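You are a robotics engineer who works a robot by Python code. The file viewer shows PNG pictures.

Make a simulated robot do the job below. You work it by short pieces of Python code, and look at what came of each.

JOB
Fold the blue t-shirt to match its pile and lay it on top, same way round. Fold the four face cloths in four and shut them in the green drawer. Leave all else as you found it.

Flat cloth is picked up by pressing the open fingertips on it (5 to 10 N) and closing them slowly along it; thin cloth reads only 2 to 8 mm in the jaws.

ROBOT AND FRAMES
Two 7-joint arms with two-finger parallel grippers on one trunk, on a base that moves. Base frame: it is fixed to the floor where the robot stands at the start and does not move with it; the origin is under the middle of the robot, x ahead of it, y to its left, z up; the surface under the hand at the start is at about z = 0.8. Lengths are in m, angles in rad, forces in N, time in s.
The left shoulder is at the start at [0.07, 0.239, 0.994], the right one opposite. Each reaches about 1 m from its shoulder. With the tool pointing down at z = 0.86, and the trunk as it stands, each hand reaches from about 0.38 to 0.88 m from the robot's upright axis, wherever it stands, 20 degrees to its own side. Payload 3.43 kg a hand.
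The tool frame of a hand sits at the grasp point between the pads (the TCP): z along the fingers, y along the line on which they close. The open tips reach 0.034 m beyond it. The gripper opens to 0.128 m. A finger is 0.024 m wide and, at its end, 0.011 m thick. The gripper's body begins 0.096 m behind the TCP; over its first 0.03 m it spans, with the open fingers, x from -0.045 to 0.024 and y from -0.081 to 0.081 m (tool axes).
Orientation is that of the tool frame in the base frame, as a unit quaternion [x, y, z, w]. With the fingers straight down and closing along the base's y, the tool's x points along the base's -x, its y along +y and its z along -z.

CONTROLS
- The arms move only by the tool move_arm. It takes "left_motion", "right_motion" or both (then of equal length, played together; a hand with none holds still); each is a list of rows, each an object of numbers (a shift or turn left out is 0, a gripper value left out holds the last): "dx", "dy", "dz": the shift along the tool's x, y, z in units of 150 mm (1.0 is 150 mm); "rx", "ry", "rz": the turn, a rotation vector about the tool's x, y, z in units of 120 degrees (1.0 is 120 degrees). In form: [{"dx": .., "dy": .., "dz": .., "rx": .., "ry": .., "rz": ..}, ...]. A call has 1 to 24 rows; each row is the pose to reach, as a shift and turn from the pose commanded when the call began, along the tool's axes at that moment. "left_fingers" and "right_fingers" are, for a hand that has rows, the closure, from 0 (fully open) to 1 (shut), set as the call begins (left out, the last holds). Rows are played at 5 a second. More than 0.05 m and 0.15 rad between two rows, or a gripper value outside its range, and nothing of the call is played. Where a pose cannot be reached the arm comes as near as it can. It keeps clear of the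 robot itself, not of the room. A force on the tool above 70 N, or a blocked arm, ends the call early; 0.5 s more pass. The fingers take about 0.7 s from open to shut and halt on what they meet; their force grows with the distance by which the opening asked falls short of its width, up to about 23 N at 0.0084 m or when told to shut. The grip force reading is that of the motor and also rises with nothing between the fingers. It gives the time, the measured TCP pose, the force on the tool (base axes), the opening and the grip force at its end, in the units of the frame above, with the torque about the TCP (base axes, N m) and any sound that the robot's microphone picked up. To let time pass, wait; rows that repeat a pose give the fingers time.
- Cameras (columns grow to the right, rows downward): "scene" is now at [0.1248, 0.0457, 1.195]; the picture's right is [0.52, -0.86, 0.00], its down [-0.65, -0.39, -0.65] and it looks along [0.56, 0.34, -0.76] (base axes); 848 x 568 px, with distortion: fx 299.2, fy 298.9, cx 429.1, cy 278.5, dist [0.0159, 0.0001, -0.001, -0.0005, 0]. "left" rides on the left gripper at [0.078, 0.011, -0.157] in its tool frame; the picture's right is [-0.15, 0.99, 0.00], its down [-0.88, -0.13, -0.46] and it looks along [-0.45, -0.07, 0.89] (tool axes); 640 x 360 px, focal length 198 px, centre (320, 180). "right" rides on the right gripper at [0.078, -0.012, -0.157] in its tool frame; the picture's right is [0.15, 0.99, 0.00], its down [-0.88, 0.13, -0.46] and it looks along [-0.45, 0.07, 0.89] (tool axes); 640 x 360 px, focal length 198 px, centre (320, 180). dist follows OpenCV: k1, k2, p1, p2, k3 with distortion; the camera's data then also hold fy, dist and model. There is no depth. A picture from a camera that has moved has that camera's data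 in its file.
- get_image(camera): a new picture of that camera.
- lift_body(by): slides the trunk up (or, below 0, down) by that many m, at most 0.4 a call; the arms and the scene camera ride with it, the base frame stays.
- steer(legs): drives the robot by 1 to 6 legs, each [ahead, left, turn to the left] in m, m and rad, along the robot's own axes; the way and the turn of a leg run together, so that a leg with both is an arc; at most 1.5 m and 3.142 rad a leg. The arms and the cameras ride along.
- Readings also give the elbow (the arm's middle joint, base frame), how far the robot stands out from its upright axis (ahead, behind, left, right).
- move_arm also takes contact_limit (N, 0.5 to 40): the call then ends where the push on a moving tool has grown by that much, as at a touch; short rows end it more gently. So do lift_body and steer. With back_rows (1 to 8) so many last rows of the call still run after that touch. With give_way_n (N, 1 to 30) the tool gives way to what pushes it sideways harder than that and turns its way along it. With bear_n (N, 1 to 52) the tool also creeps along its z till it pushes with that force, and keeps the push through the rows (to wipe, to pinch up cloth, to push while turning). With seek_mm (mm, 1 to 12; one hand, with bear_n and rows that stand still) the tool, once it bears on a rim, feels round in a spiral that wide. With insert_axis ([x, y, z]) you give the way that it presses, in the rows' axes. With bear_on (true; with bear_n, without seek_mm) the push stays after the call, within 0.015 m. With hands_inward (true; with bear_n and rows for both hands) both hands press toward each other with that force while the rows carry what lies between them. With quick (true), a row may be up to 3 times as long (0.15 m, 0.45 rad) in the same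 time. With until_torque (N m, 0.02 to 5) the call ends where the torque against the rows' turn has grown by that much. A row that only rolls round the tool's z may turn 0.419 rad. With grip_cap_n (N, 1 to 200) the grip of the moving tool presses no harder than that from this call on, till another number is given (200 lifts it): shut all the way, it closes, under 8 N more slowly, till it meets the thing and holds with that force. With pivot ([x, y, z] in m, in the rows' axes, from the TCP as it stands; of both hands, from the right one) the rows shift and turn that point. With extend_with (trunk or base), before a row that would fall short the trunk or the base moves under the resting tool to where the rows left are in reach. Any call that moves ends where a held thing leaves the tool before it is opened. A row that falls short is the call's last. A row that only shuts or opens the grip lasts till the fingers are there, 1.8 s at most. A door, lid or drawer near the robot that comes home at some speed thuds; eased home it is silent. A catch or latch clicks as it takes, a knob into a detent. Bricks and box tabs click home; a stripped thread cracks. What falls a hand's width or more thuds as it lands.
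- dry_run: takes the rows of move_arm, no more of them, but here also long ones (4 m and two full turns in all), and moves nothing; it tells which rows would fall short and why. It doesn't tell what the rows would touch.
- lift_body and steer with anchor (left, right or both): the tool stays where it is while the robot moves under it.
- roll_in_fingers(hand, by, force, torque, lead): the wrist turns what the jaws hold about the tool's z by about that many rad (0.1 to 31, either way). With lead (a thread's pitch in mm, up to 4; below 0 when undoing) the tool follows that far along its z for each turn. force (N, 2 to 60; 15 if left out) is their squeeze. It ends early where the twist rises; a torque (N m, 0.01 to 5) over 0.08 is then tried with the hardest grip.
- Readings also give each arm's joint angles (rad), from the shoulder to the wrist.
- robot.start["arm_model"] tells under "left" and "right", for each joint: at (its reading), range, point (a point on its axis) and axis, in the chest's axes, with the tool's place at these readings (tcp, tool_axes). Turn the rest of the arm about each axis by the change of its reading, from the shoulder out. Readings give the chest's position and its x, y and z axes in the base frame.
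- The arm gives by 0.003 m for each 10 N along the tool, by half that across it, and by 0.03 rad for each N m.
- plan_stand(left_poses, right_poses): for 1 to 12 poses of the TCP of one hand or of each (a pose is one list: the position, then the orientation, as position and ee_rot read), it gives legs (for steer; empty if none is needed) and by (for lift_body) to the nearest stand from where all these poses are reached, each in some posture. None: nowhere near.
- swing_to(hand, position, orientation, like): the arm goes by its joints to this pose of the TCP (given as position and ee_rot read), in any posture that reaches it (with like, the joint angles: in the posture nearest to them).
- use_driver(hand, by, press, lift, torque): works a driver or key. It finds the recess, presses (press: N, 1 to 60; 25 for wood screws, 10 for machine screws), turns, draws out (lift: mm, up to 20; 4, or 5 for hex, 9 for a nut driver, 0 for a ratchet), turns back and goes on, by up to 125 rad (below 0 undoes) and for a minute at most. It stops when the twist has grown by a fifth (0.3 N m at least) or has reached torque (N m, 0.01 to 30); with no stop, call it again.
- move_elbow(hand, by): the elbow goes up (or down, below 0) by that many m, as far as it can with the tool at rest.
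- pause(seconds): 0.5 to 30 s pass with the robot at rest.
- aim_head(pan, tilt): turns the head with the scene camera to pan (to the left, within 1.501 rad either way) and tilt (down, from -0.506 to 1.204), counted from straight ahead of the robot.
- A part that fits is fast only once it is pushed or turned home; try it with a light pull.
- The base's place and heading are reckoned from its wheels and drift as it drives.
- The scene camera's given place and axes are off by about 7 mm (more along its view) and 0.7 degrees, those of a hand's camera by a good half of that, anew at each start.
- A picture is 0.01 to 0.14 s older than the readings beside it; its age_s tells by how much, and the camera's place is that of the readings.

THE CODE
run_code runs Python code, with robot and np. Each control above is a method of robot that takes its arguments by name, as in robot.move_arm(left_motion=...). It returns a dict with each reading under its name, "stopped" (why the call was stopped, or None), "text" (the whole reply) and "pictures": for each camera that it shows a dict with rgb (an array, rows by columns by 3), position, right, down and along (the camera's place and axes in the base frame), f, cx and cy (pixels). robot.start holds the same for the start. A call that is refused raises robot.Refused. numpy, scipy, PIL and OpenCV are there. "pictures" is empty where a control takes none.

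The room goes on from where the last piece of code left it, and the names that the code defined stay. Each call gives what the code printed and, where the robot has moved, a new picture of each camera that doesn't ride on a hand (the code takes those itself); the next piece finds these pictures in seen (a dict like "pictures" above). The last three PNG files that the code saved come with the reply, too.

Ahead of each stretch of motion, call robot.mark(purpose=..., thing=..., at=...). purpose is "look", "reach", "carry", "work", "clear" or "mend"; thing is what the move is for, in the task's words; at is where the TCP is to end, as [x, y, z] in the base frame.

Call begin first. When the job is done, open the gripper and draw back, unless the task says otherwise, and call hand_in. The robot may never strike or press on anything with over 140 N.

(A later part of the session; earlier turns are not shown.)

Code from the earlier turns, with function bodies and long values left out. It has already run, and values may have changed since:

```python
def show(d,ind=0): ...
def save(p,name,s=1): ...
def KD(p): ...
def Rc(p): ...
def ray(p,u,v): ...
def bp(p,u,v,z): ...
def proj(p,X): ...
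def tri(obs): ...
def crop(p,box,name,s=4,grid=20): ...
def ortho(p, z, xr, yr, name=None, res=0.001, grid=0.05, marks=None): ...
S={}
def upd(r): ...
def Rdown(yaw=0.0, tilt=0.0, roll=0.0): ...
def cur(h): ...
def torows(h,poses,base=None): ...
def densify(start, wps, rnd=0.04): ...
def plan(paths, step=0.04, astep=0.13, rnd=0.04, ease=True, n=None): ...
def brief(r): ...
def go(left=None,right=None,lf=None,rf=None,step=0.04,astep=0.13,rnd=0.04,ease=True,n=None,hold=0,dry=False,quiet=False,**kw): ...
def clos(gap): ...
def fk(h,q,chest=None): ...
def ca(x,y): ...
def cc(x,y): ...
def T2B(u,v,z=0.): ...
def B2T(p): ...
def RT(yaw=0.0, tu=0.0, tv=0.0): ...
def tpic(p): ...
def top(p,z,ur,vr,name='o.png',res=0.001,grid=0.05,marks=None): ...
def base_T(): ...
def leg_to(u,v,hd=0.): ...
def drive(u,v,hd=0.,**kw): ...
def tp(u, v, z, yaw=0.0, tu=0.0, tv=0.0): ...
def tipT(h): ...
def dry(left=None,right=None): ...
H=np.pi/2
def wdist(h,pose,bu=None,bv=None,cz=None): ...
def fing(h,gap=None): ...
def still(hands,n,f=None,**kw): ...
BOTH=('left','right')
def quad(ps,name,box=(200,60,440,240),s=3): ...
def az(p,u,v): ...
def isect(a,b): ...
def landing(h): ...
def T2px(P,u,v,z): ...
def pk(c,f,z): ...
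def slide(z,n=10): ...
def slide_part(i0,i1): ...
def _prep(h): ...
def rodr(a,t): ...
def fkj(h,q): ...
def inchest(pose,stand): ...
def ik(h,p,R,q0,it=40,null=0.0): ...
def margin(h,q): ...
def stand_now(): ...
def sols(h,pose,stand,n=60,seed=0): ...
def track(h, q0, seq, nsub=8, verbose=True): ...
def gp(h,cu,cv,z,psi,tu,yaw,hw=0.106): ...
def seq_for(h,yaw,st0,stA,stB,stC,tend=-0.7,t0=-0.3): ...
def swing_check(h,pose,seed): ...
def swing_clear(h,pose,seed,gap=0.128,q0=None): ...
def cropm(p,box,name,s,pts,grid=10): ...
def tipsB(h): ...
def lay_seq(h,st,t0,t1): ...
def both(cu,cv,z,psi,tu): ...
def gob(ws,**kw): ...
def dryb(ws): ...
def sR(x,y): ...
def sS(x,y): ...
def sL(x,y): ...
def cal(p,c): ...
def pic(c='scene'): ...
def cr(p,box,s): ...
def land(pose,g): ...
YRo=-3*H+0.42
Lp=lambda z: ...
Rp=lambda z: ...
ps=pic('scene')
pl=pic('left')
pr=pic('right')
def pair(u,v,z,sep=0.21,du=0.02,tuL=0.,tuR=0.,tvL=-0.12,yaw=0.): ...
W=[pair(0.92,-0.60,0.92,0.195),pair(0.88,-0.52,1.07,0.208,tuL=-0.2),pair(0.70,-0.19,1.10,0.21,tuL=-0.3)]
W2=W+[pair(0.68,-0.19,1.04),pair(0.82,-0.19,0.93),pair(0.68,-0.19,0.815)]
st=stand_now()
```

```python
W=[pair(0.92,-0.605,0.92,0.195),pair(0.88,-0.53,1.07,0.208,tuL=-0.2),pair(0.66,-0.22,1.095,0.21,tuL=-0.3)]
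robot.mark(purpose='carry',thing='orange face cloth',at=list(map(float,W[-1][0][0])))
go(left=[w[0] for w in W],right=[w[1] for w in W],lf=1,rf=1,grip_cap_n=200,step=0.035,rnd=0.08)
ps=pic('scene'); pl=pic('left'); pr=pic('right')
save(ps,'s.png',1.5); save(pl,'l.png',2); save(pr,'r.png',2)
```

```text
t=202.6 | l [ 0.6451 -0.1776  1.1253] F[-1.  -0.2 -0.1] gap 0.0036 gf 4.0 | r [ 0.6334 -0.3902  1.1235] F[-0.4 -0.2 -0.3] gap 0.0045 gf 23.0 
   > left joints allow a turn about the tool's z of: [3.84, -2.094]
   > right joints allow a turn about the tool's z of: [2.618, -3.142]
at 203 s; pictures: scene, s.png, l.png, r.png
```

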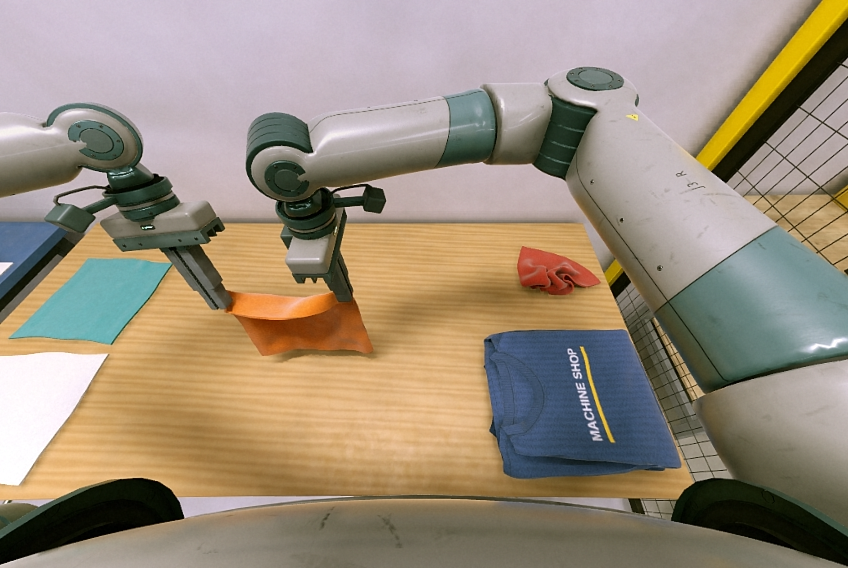

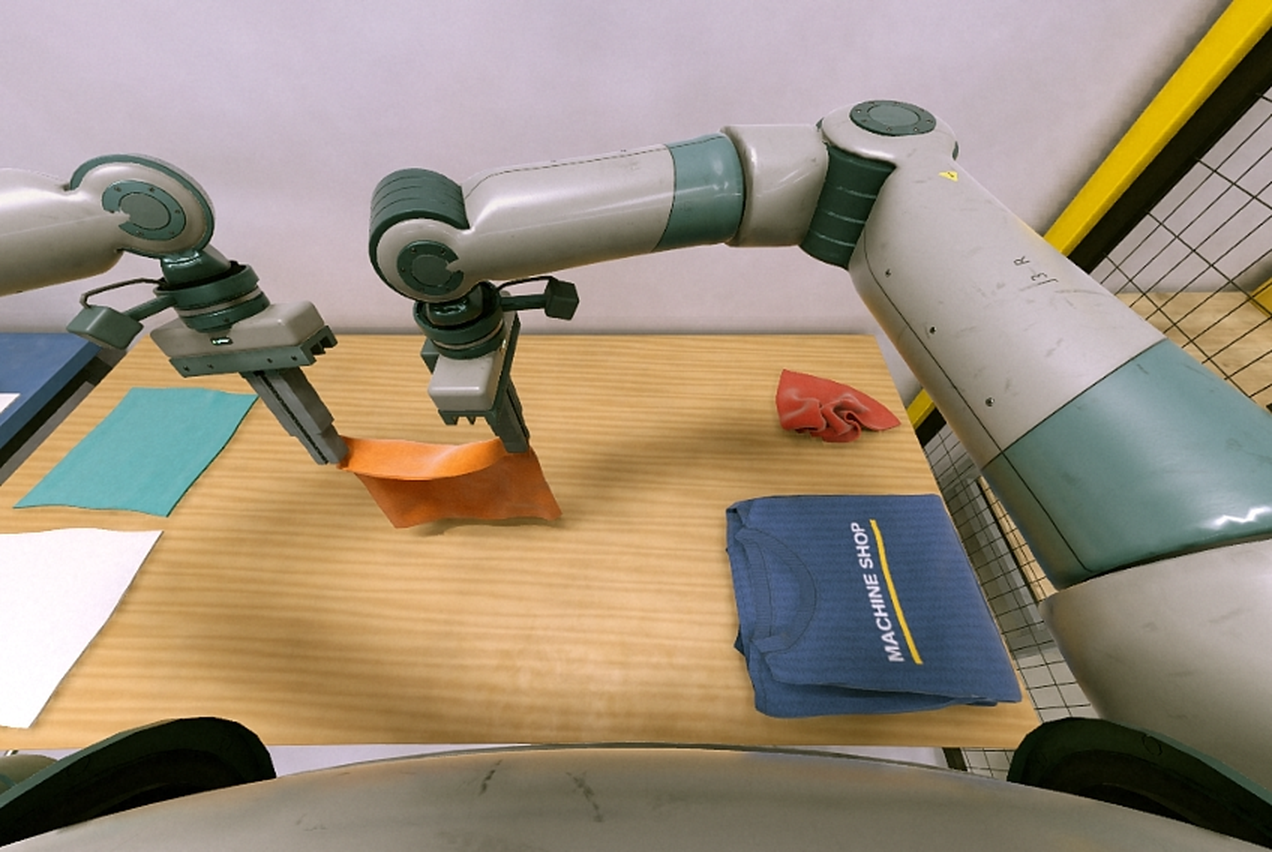

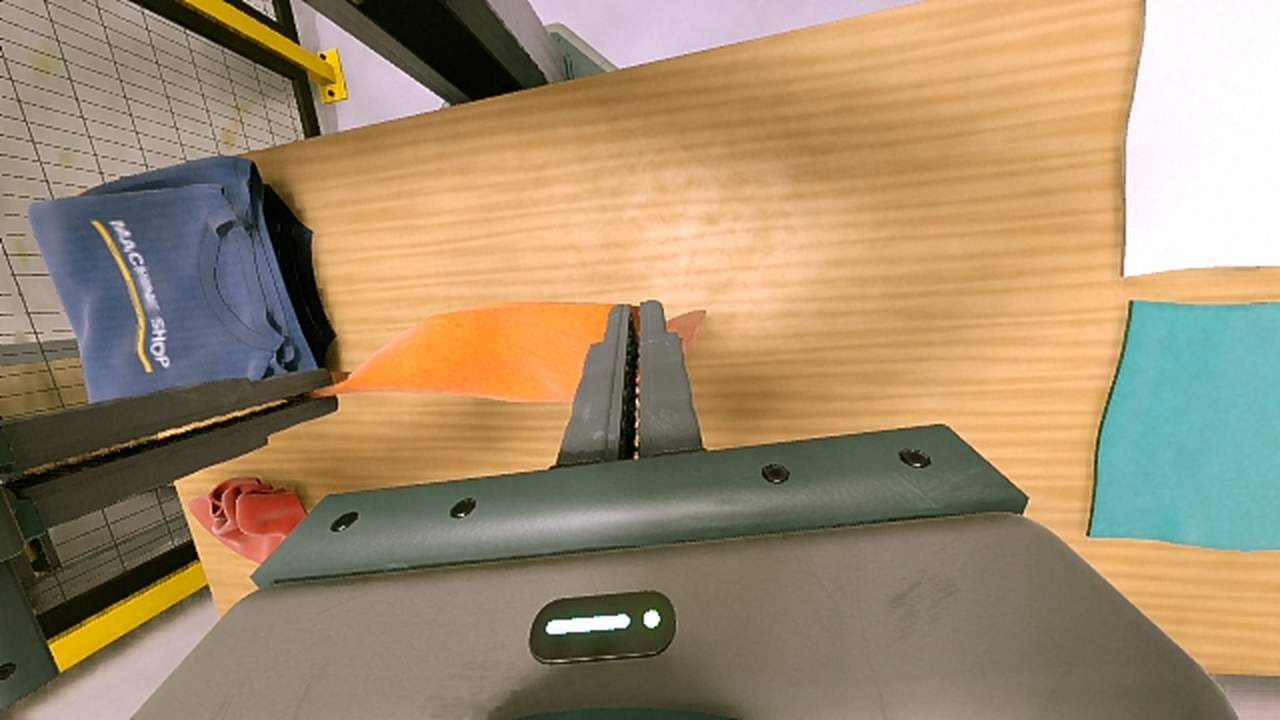

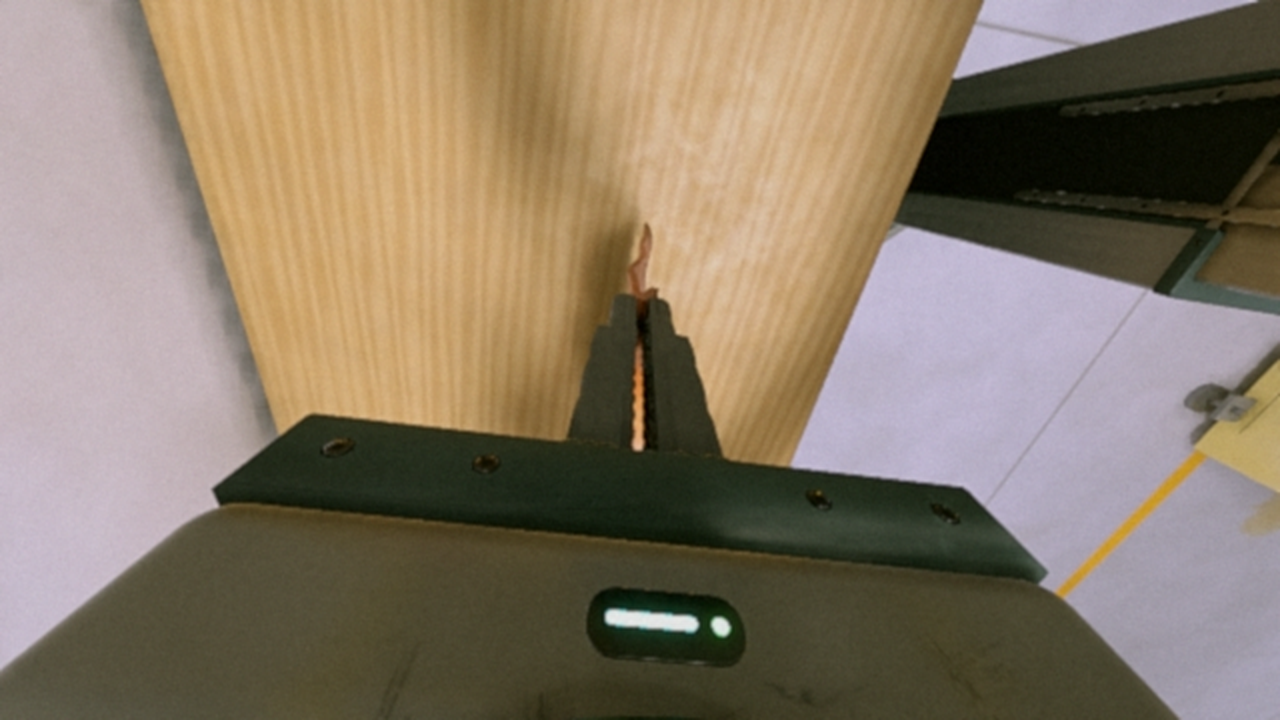

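```python
crop(ps,(200,270,400,380),'s.png',6,10)
X,e=tri([(ps,263.5,355),(pl,352.5,155.5)]); print('BL',np.round(B2T(X),3),e)
X,e=tri([(ps,374,351),(pr,323,112)]); print('BR',np.round(B2T(X),3),e)
print(tipT('left'),tipT('right'),S['chest position'])
```

```text
BL [ 0.656 -0.079  0.854] [0.0068, 0.0068]
BR [ 0.662 -0.338  0.846] [0.001, 0.001]
[ 0.6495 -0.1162  1.0931] [ 0.6691 -0.3251  1.0895] [0.1982, -0.4953, 1.3563]
at 203 s; pictures: s.png
```

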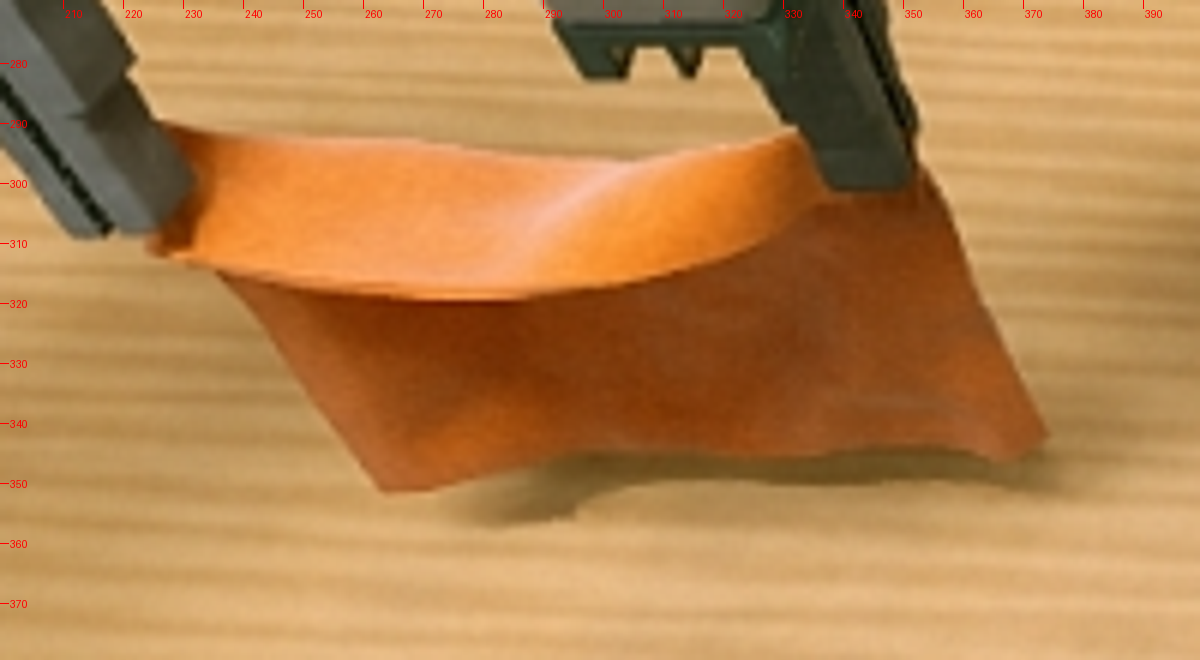

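```python
W=[pair(0.672,-0.22,1.055,0.212,tuL=-0.25),pair(0.735,-0.22,1.0,0.212,tuL=-0.25),pair(0.84,-0.22,0.895,0.212,tuL=-0.2)]
robot.mark(purpose='work',thing='orange face cloth',at=list(map(float,W[-1][0][0])))
go(left=[w[0] for w in W],right=[w[1] for w in W],step=0.03,rnd=0.03)
ps=pic('scene'); pl=pic('left'); pr=pic('right')
crop(ps,(220,220,440,400),'s.png',5,20); save(pl,'l.png',2); top(ps,0.803,(0.6,0.95),(-0.42,0.0),'t.png',0.0005,0.02)
print(tipT('left'),tipT('right'))
```

```text
t=206.2 | l [ 0.8217 -0.1924  0.9288] F[-0.6 -0.1 -0.4] gap 0.0036 gf 4.3 | r [ 0.8133 -0.4097  0.9297] F[-0.7  0.3 -0.2] gap 0.0045 gf 23.3 
   > left joints allow a turn about the tool's z of: [3.491, -2.443]
   > right joints allow a turn about the tool's z of: [3.316, -2.618]
[ 0.83   -0.1133  0.8957] [ 0.8501 -0.3267  0.8957]
at 206 s; pictures: scene, s.png, l.png, t.png
```

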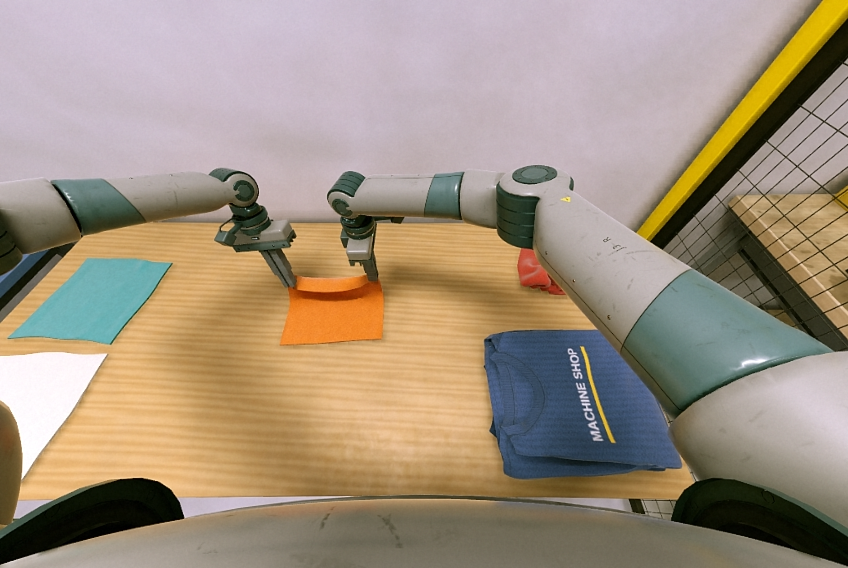

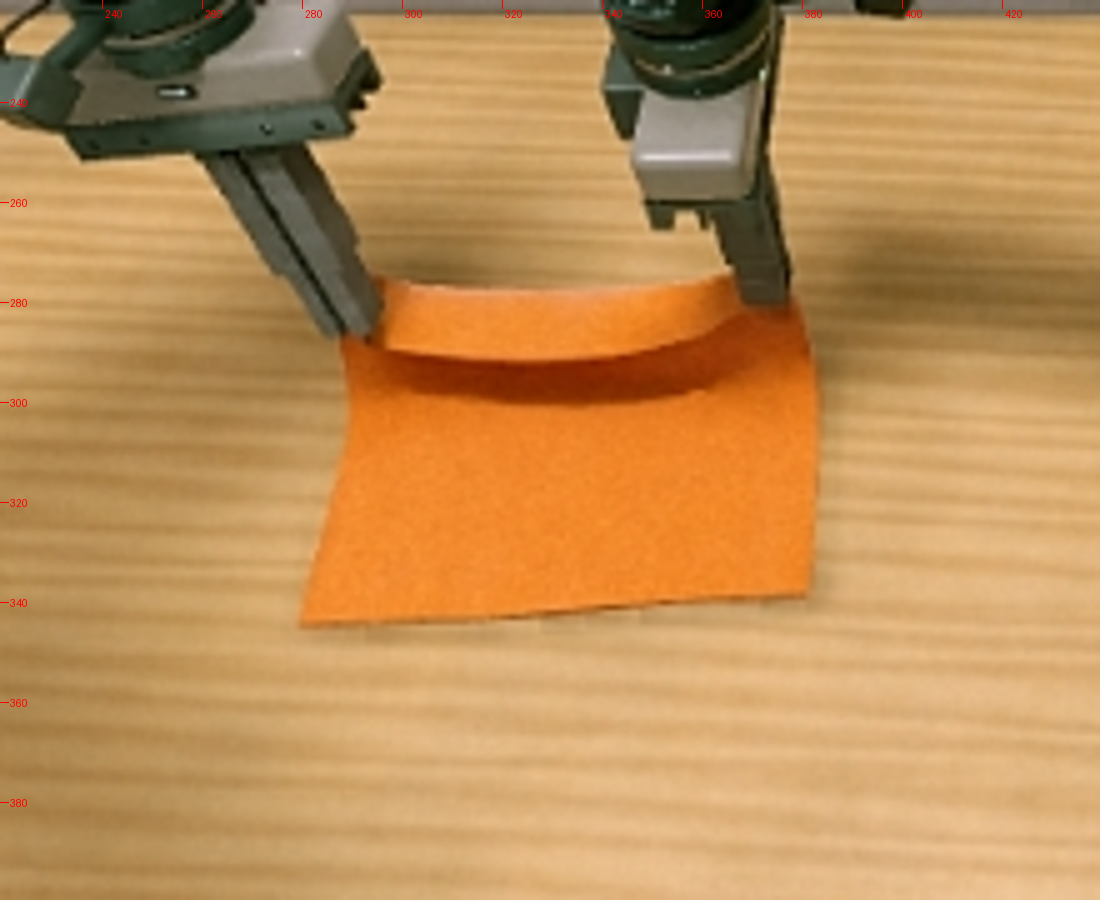

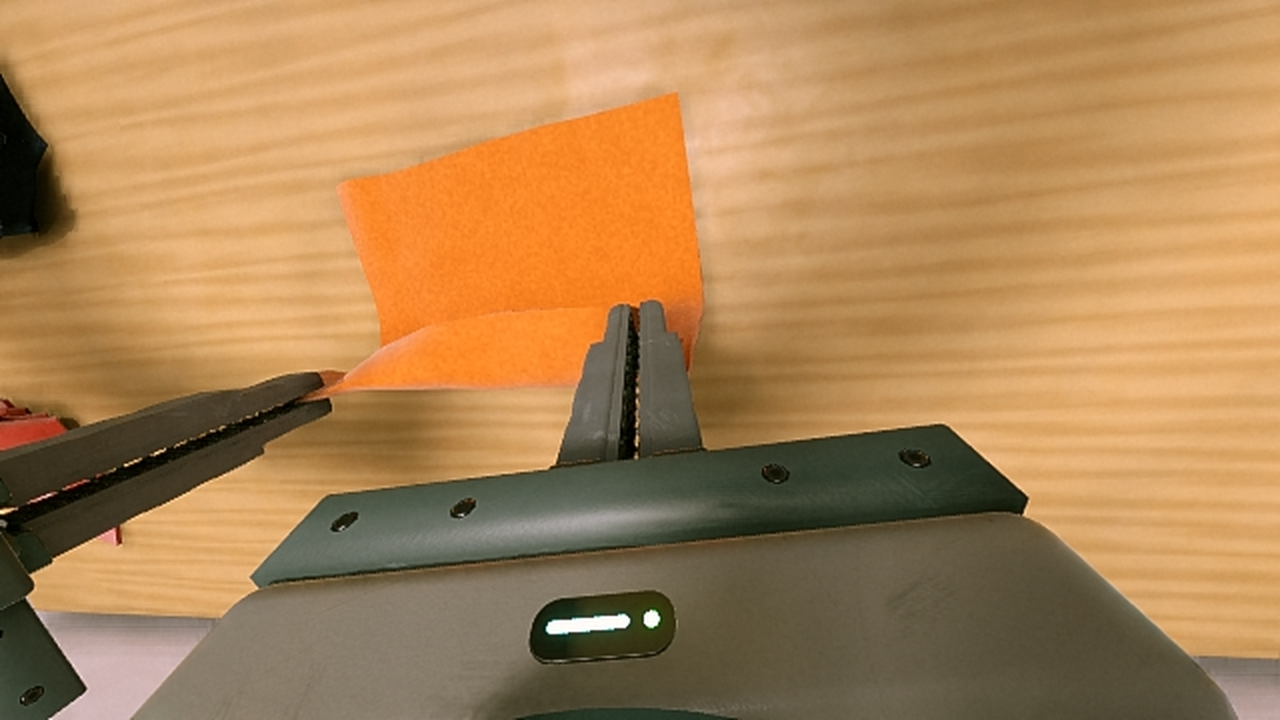

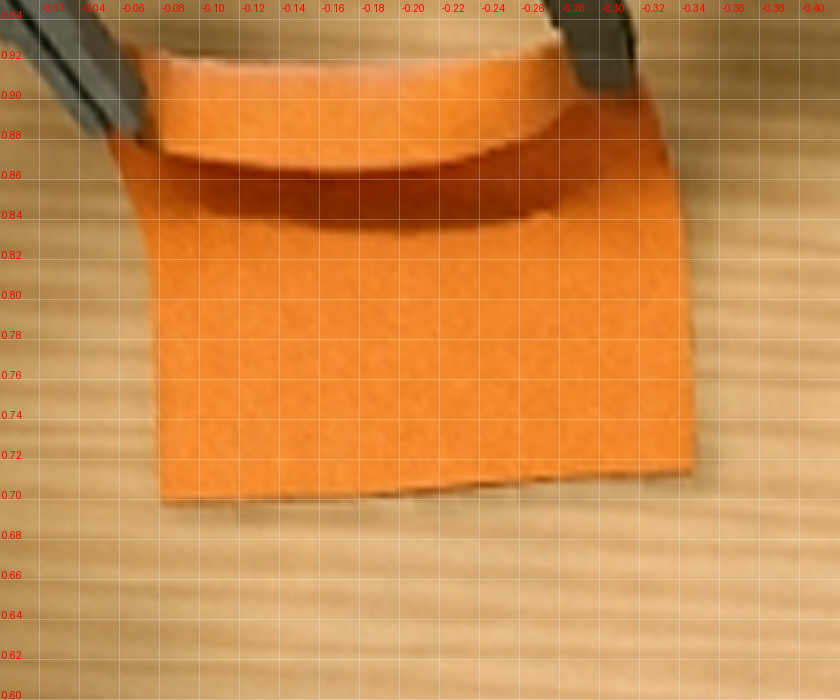

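```python
print(np.round(B2T(bp(pl,339,46.5,0.803)),4),np.round(B2T(bp(pl,169,92,0.803)),4))
yw=0.055
Le=lambda du=0,dv=0,z=0.811,tu=0: tp(0.711+du,-0.117+dv,z,yw,tu,-0.08)
Re=lambda du=0,dv=0,z=0.811: tp(0.746+du,-0.331+dv,z,-3*H+yw)
robot.mark(purpose='work',thing='orange face cloth',at=list(map(float,Le()[0])))
go(left=[Le(0.06,0.002,0.872,-0.15),Le(0.012,0,0.83,-0.05),Le()],right=[Re(0.055,0.002,0.872),Re(0.012,0,0.83),Re()],step=0.025,rnd=0.02)
ps=pic('scene'); pl=pic('left'); pr=pic('right')
crop(pr,(120,40,480,260),'r.png',3); crop(pl,(120,80,480,260),'l.png',3); top(ps,0.806,(0.6,0.95),(-0.42,0.0),'t.png',0.0005,0.02)
print(tipT('left'),tipT('right'))
```

```text
[ 0.6999 -0.084   0.803 ] [ 0.7137 -0.3461  0.803 ]
t=208.5 | l [ 0.6964 -0.1844  0.8447] F[ 0.5 -0.3  1.1] gap 0.0036 gf 3.5 | r [ 0.7087 -0.4022  0.8469] F[-2.2  0.7  6.5] gap 0.0048 gf 23.0 
   > left joints allow a turn about the tool's z of: [4.189, -2.094]
   > right joints allow a turn about the tool's z of: [3.491, -2.967]
[ 0.7113 -0.1168  0.8108] [ 0.7453 -0.3293  0.8129]
at 208 s; pictures: scene, r.png, l.png, t.png
```

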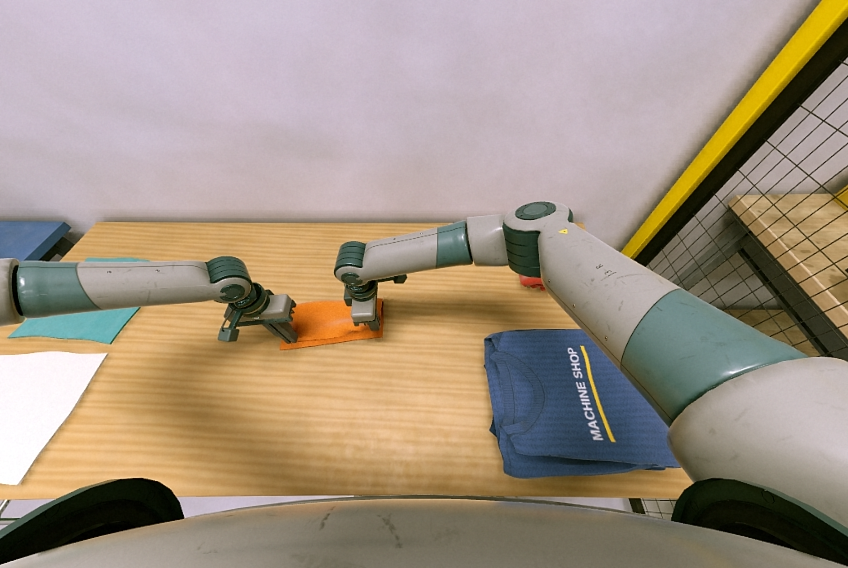

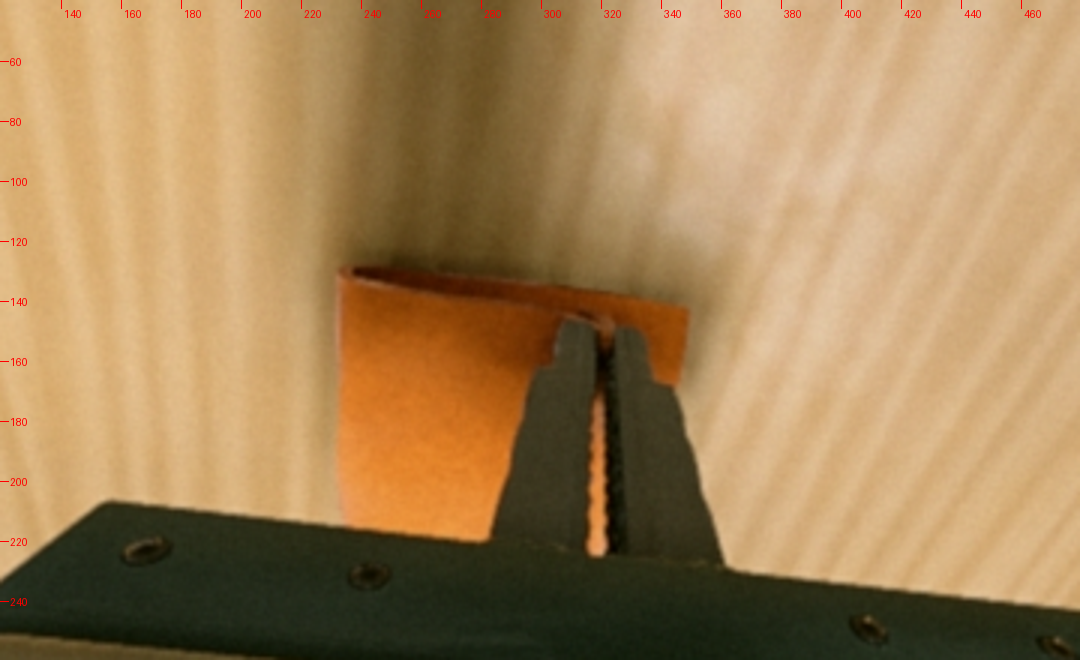

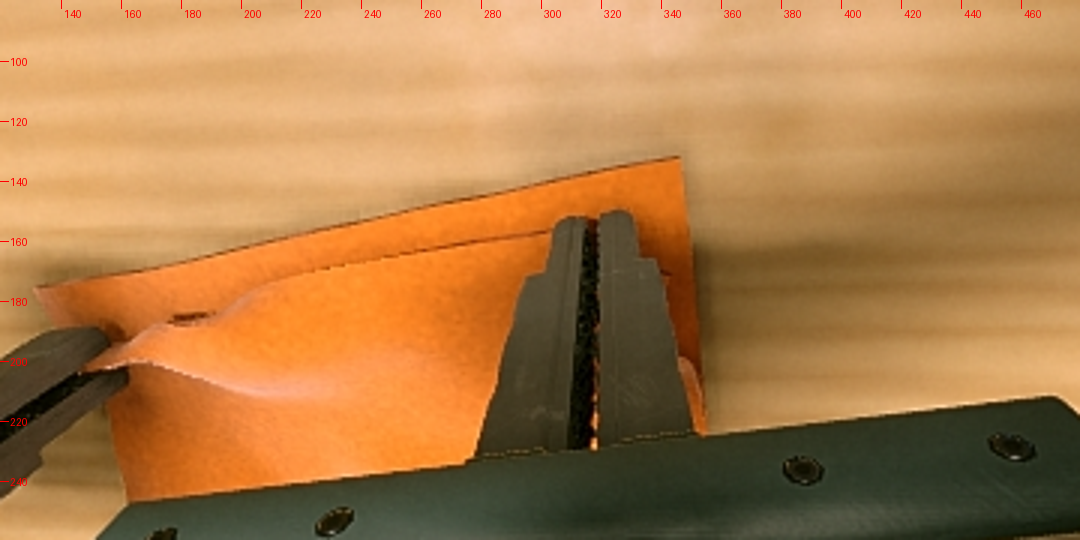

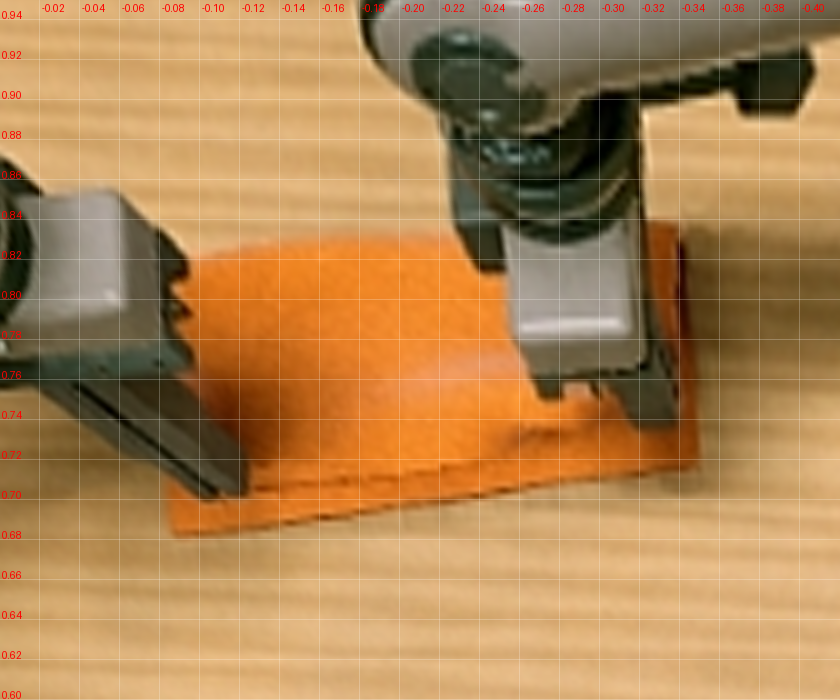

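```python
robot.mark(purpose='work',thing='orange face cloth',at=list(map(float,Le(-0.019,-0.003)[0])))
go(left=[Le(-0.002,0,0.828),Le(-0.018,-0.003,0.826),Le(-0.019,-0.003,0.812)],step=0.015,rnd=0.006)
ps=pic('scene'); pl=pic('left')
crop(pl,(120,80,480,260),'l.png',3); top(ps,0.806,(0.6,0.95),(-0.42,0.0),'t.png',0.0005,0.02)
print(tipT('left'),tipT('right'))
```

```text
t=209.7 | l [ 0.6771 -0.1865  0.8484] F[ 0.9 -0.3  6.6] gap 0.0036 gf 4.0 | r [ 0.7085 -0.4026  0.8468] F[-2.   0.9  6. ] gap 0.0048 gf 22.6 
   > left joints allow a turn about the tool's z of: [4.189, -1.92]
[ 0.6925 -0.1206  0.8145] [ 0.7452 -0.3297  0.8128]
at 210 s; pictures: scene, l.png, t.png
```

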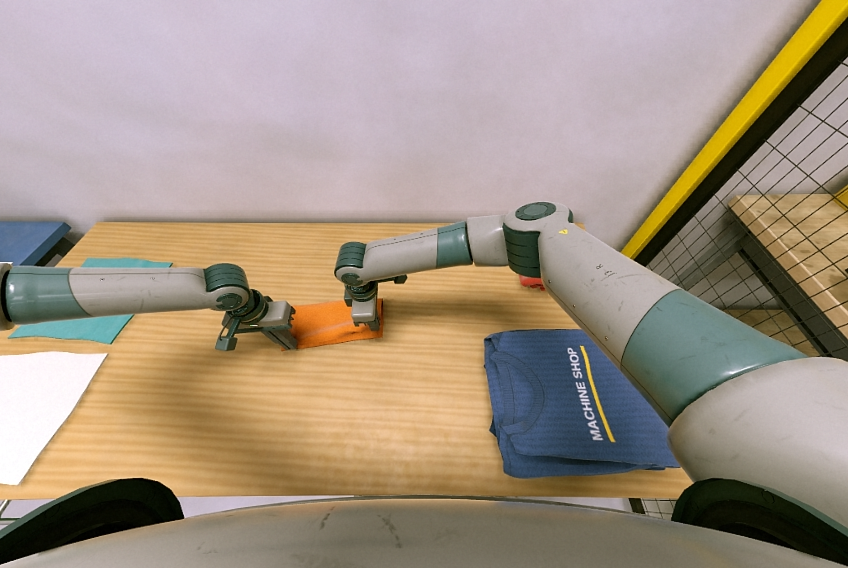

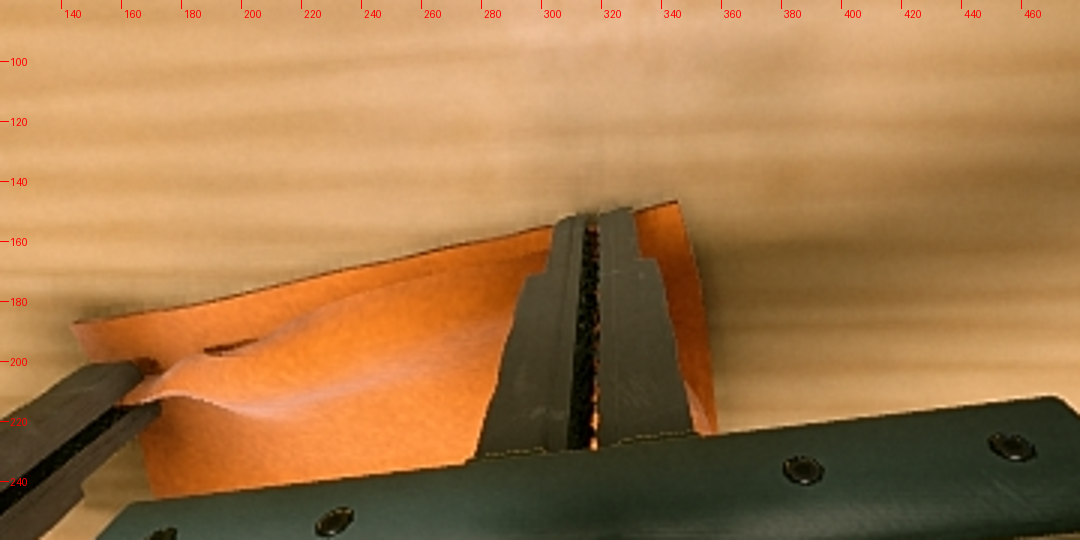

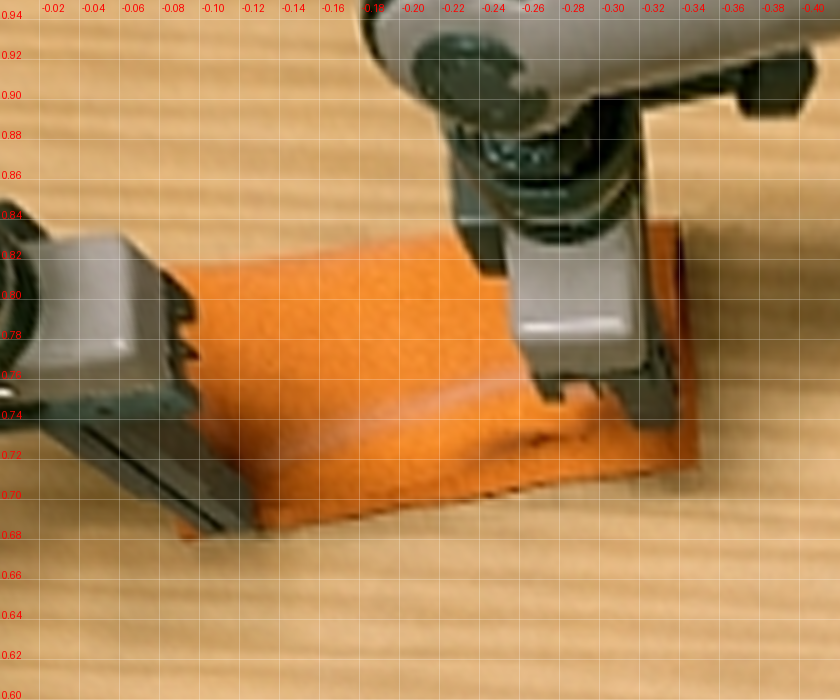

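```python
robot.mark(purpose='clear',thing='orange face cloth',at=list(map(float,Le(-0.019,0.014,0.86)[0])))
go(left=[Le(-0.019,0.004,0.819),Le(-0.019,0.014,0.82)],right=[Re(-0.008,0,0.818),Re(-0.018,0,0.82)],lf=clos(0.045),rf=clos(0.045),n=4,rnd=0.003)
ps=pic('scene'); pl=pic('left'); pr=pic('right')
crop(pr,(120,40,480,260),'r.png',3); crop(pl,(120,80,480,260),'l.png',3); top(ps,0.806,(0.6,0.95),(-0.42,0.0),'t.png',0.0005,0.02)
```

```text
t=210.8 | l [ 0.678  -0.1689  0.851 ] F[ 0.2 -0.6  0.4] gap 0.0447 gf 0.1 | r [ 0.6929 -0.4026  0.8519] F[-0.5  0.2  0.1] gap 0.0450 gf 0.0 
   > left joints allow a turn about the tool's z of: [4.189, -2.094]
   > right joints allow a turn about the tool's z of: [3.491, -2.967]
at 211 s; pictures: scene, r.png, l.png, t.png
```

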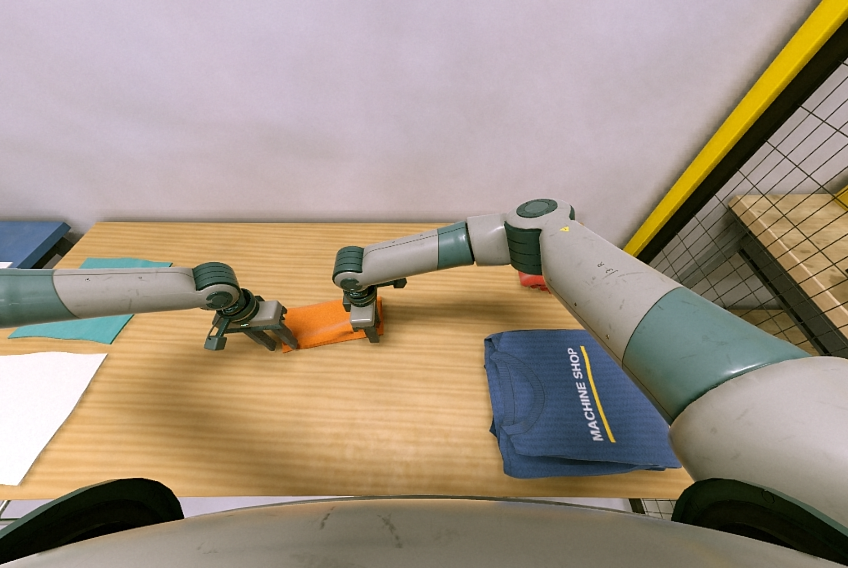

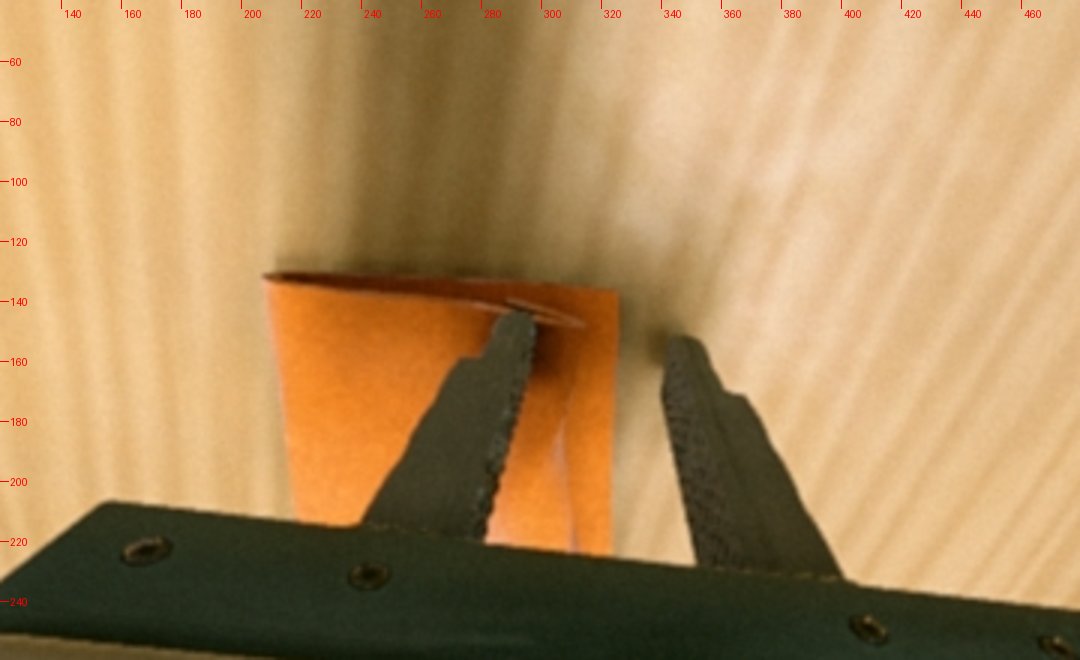

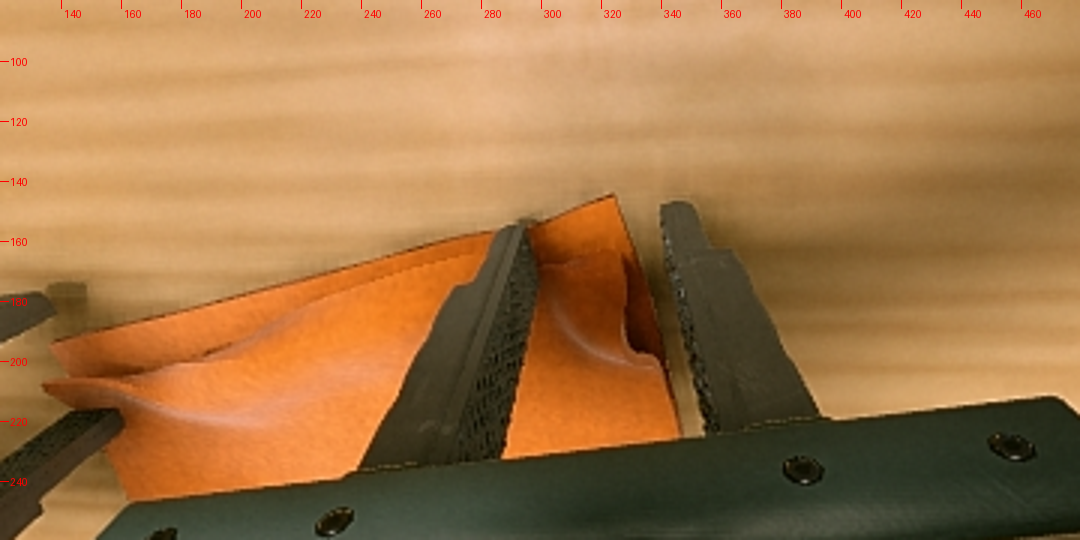

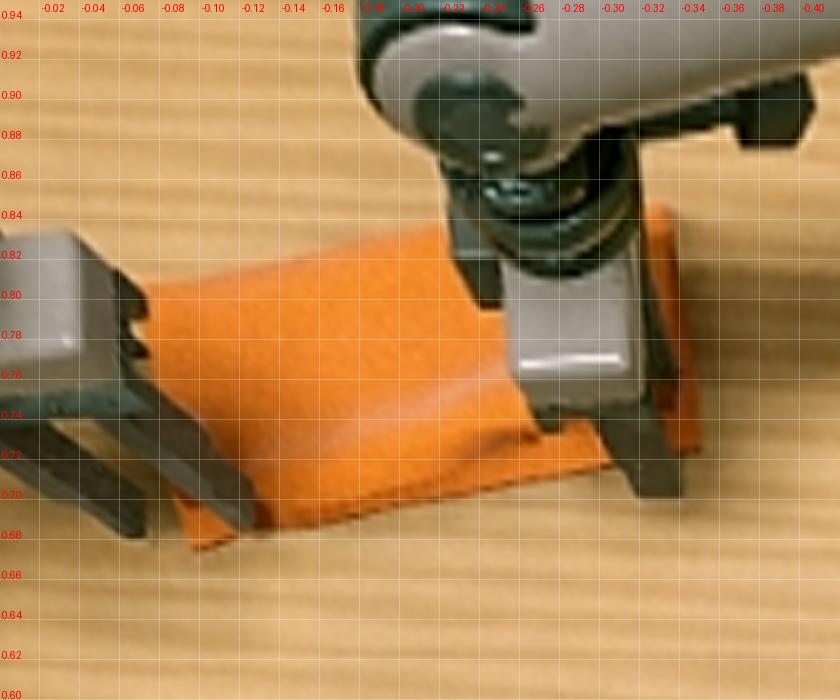

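```python
go(left=[Le(-0.019,0.016,0.87)],right=[Re(-0.018,0,0.87)],step=0.025)
ps=pic('scene'); pl=pic('left'); pr=pic('right')
crop(pr,(160,40,440,240),'r.png',4); crop(pl,(120,60,440,260),'l.png',4); top(ps,0.806,(0.6,0.95),(-0.42,0.0),'t.png',0.0005,0.02)
```

```text
t=212.2 | l [ 0.6789 -0.1666  0.9039] F[-0.5 -0.1 -0.7] gap 0.0447 gf 0.0 | r [ 0.6907 -0.4024  0.9034] F[-0.4  0.3 -0.4] gap 0.0450 gf 0.1 
   > left joints allow a turn about the tool's z of: [4.014, -1.92]
   > right joints allow a turn about the tool's z of: [3.491, -2.967]
at 212 s; pictures: scene, r.png, l.png, t.png
```

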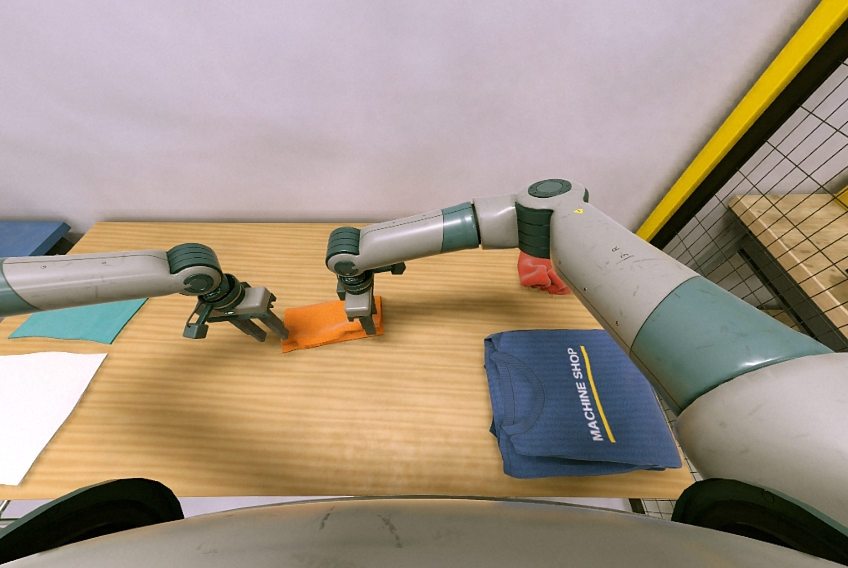

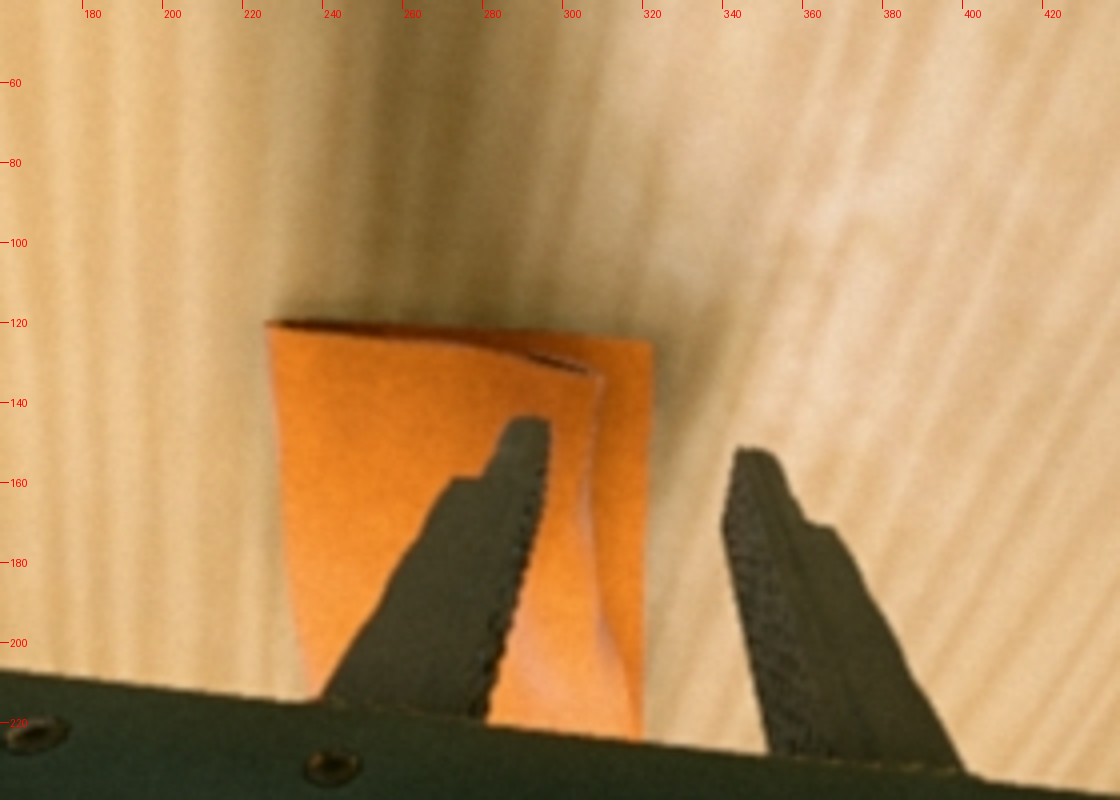

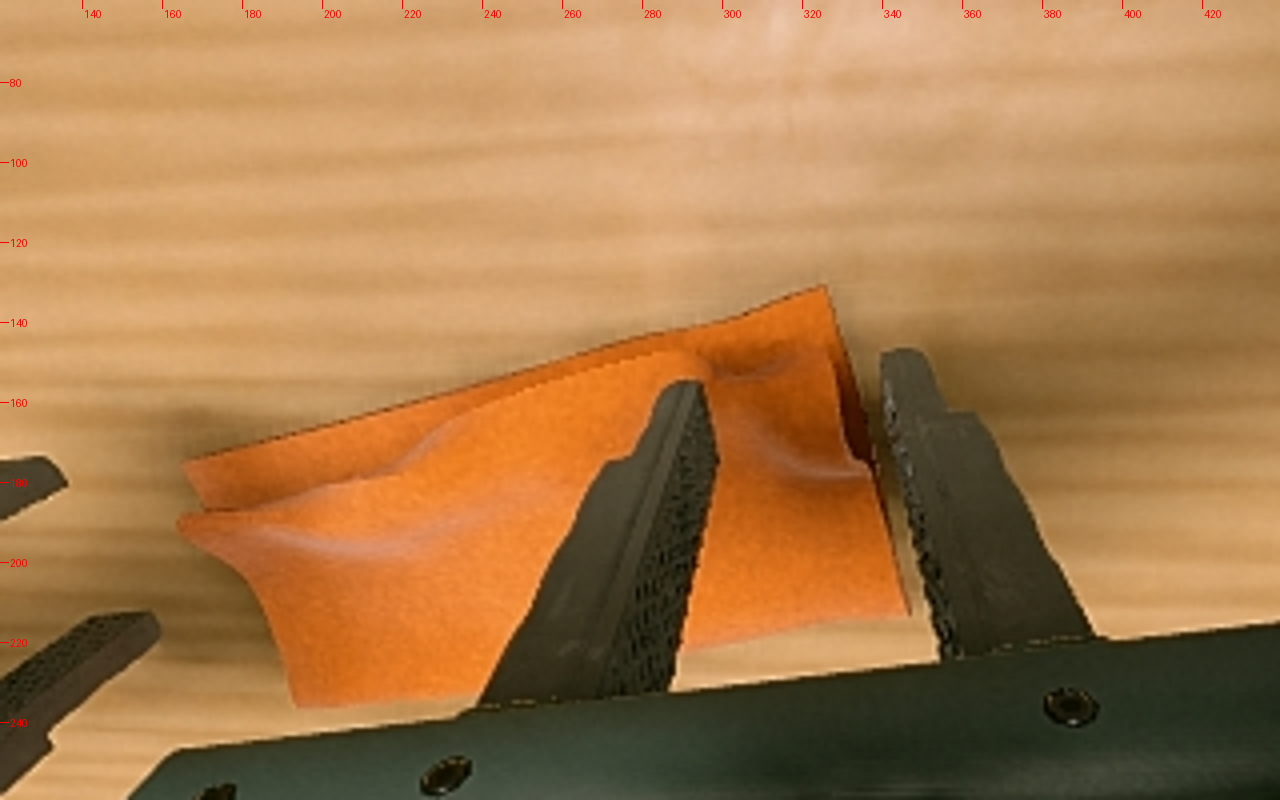

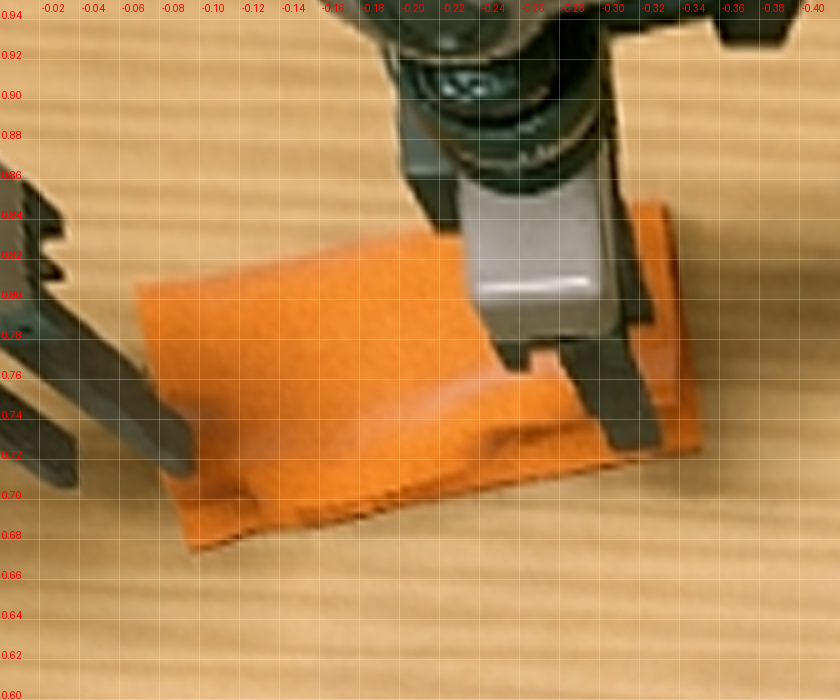

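```python
yp=-3*H-0.4
robot.mark(purpose='reach',thing='red face cloth',at=list(map(float,tp(0.99,-0.80,0.805,yp)[0])))
go(left=[tp(0.72,-0.12,0.91,-0.3),tp(0.84,-0.24,0.94,-H)],right=[tp(0.77,-0.40,0.92,-3*H),tp(0.985,-0.795,0.90,yp)],lf=clos(0.042),rf=clos(0.05),step=0.045,astep=0.14,rnd=0.06)
ps=pic('scene'); pl=pic('left'); pr=pic('right')
save(pr,'r.png',2); top(ps,0.804,(0.78,1.1),(-1.03,-0.68),'s.png',0.0004,0.02,marks=landing('right')); top(ps,0.806,(0.6,0.95),(-0.42,0.0),'t.png',0.0005,0.02)
```

```text
t=216.3 | l [ 0.812  -0.3231  0.9733] F[-0.8  0.5 -0.4] gap 0.0417 gf 0.2 | r [ 0.9009 -0.8894  0.9354] F[-0.4  0.3 -0.5] gap 0.0498 gf 0.0 
   > left joints allow a turn about the tool's z of: [2.443, -3.491]
   > right joints allow a turn about the tool's z of: [3.665, -2.269]
at 216 s; pictures: scene, r.png, s.png, t.png
```

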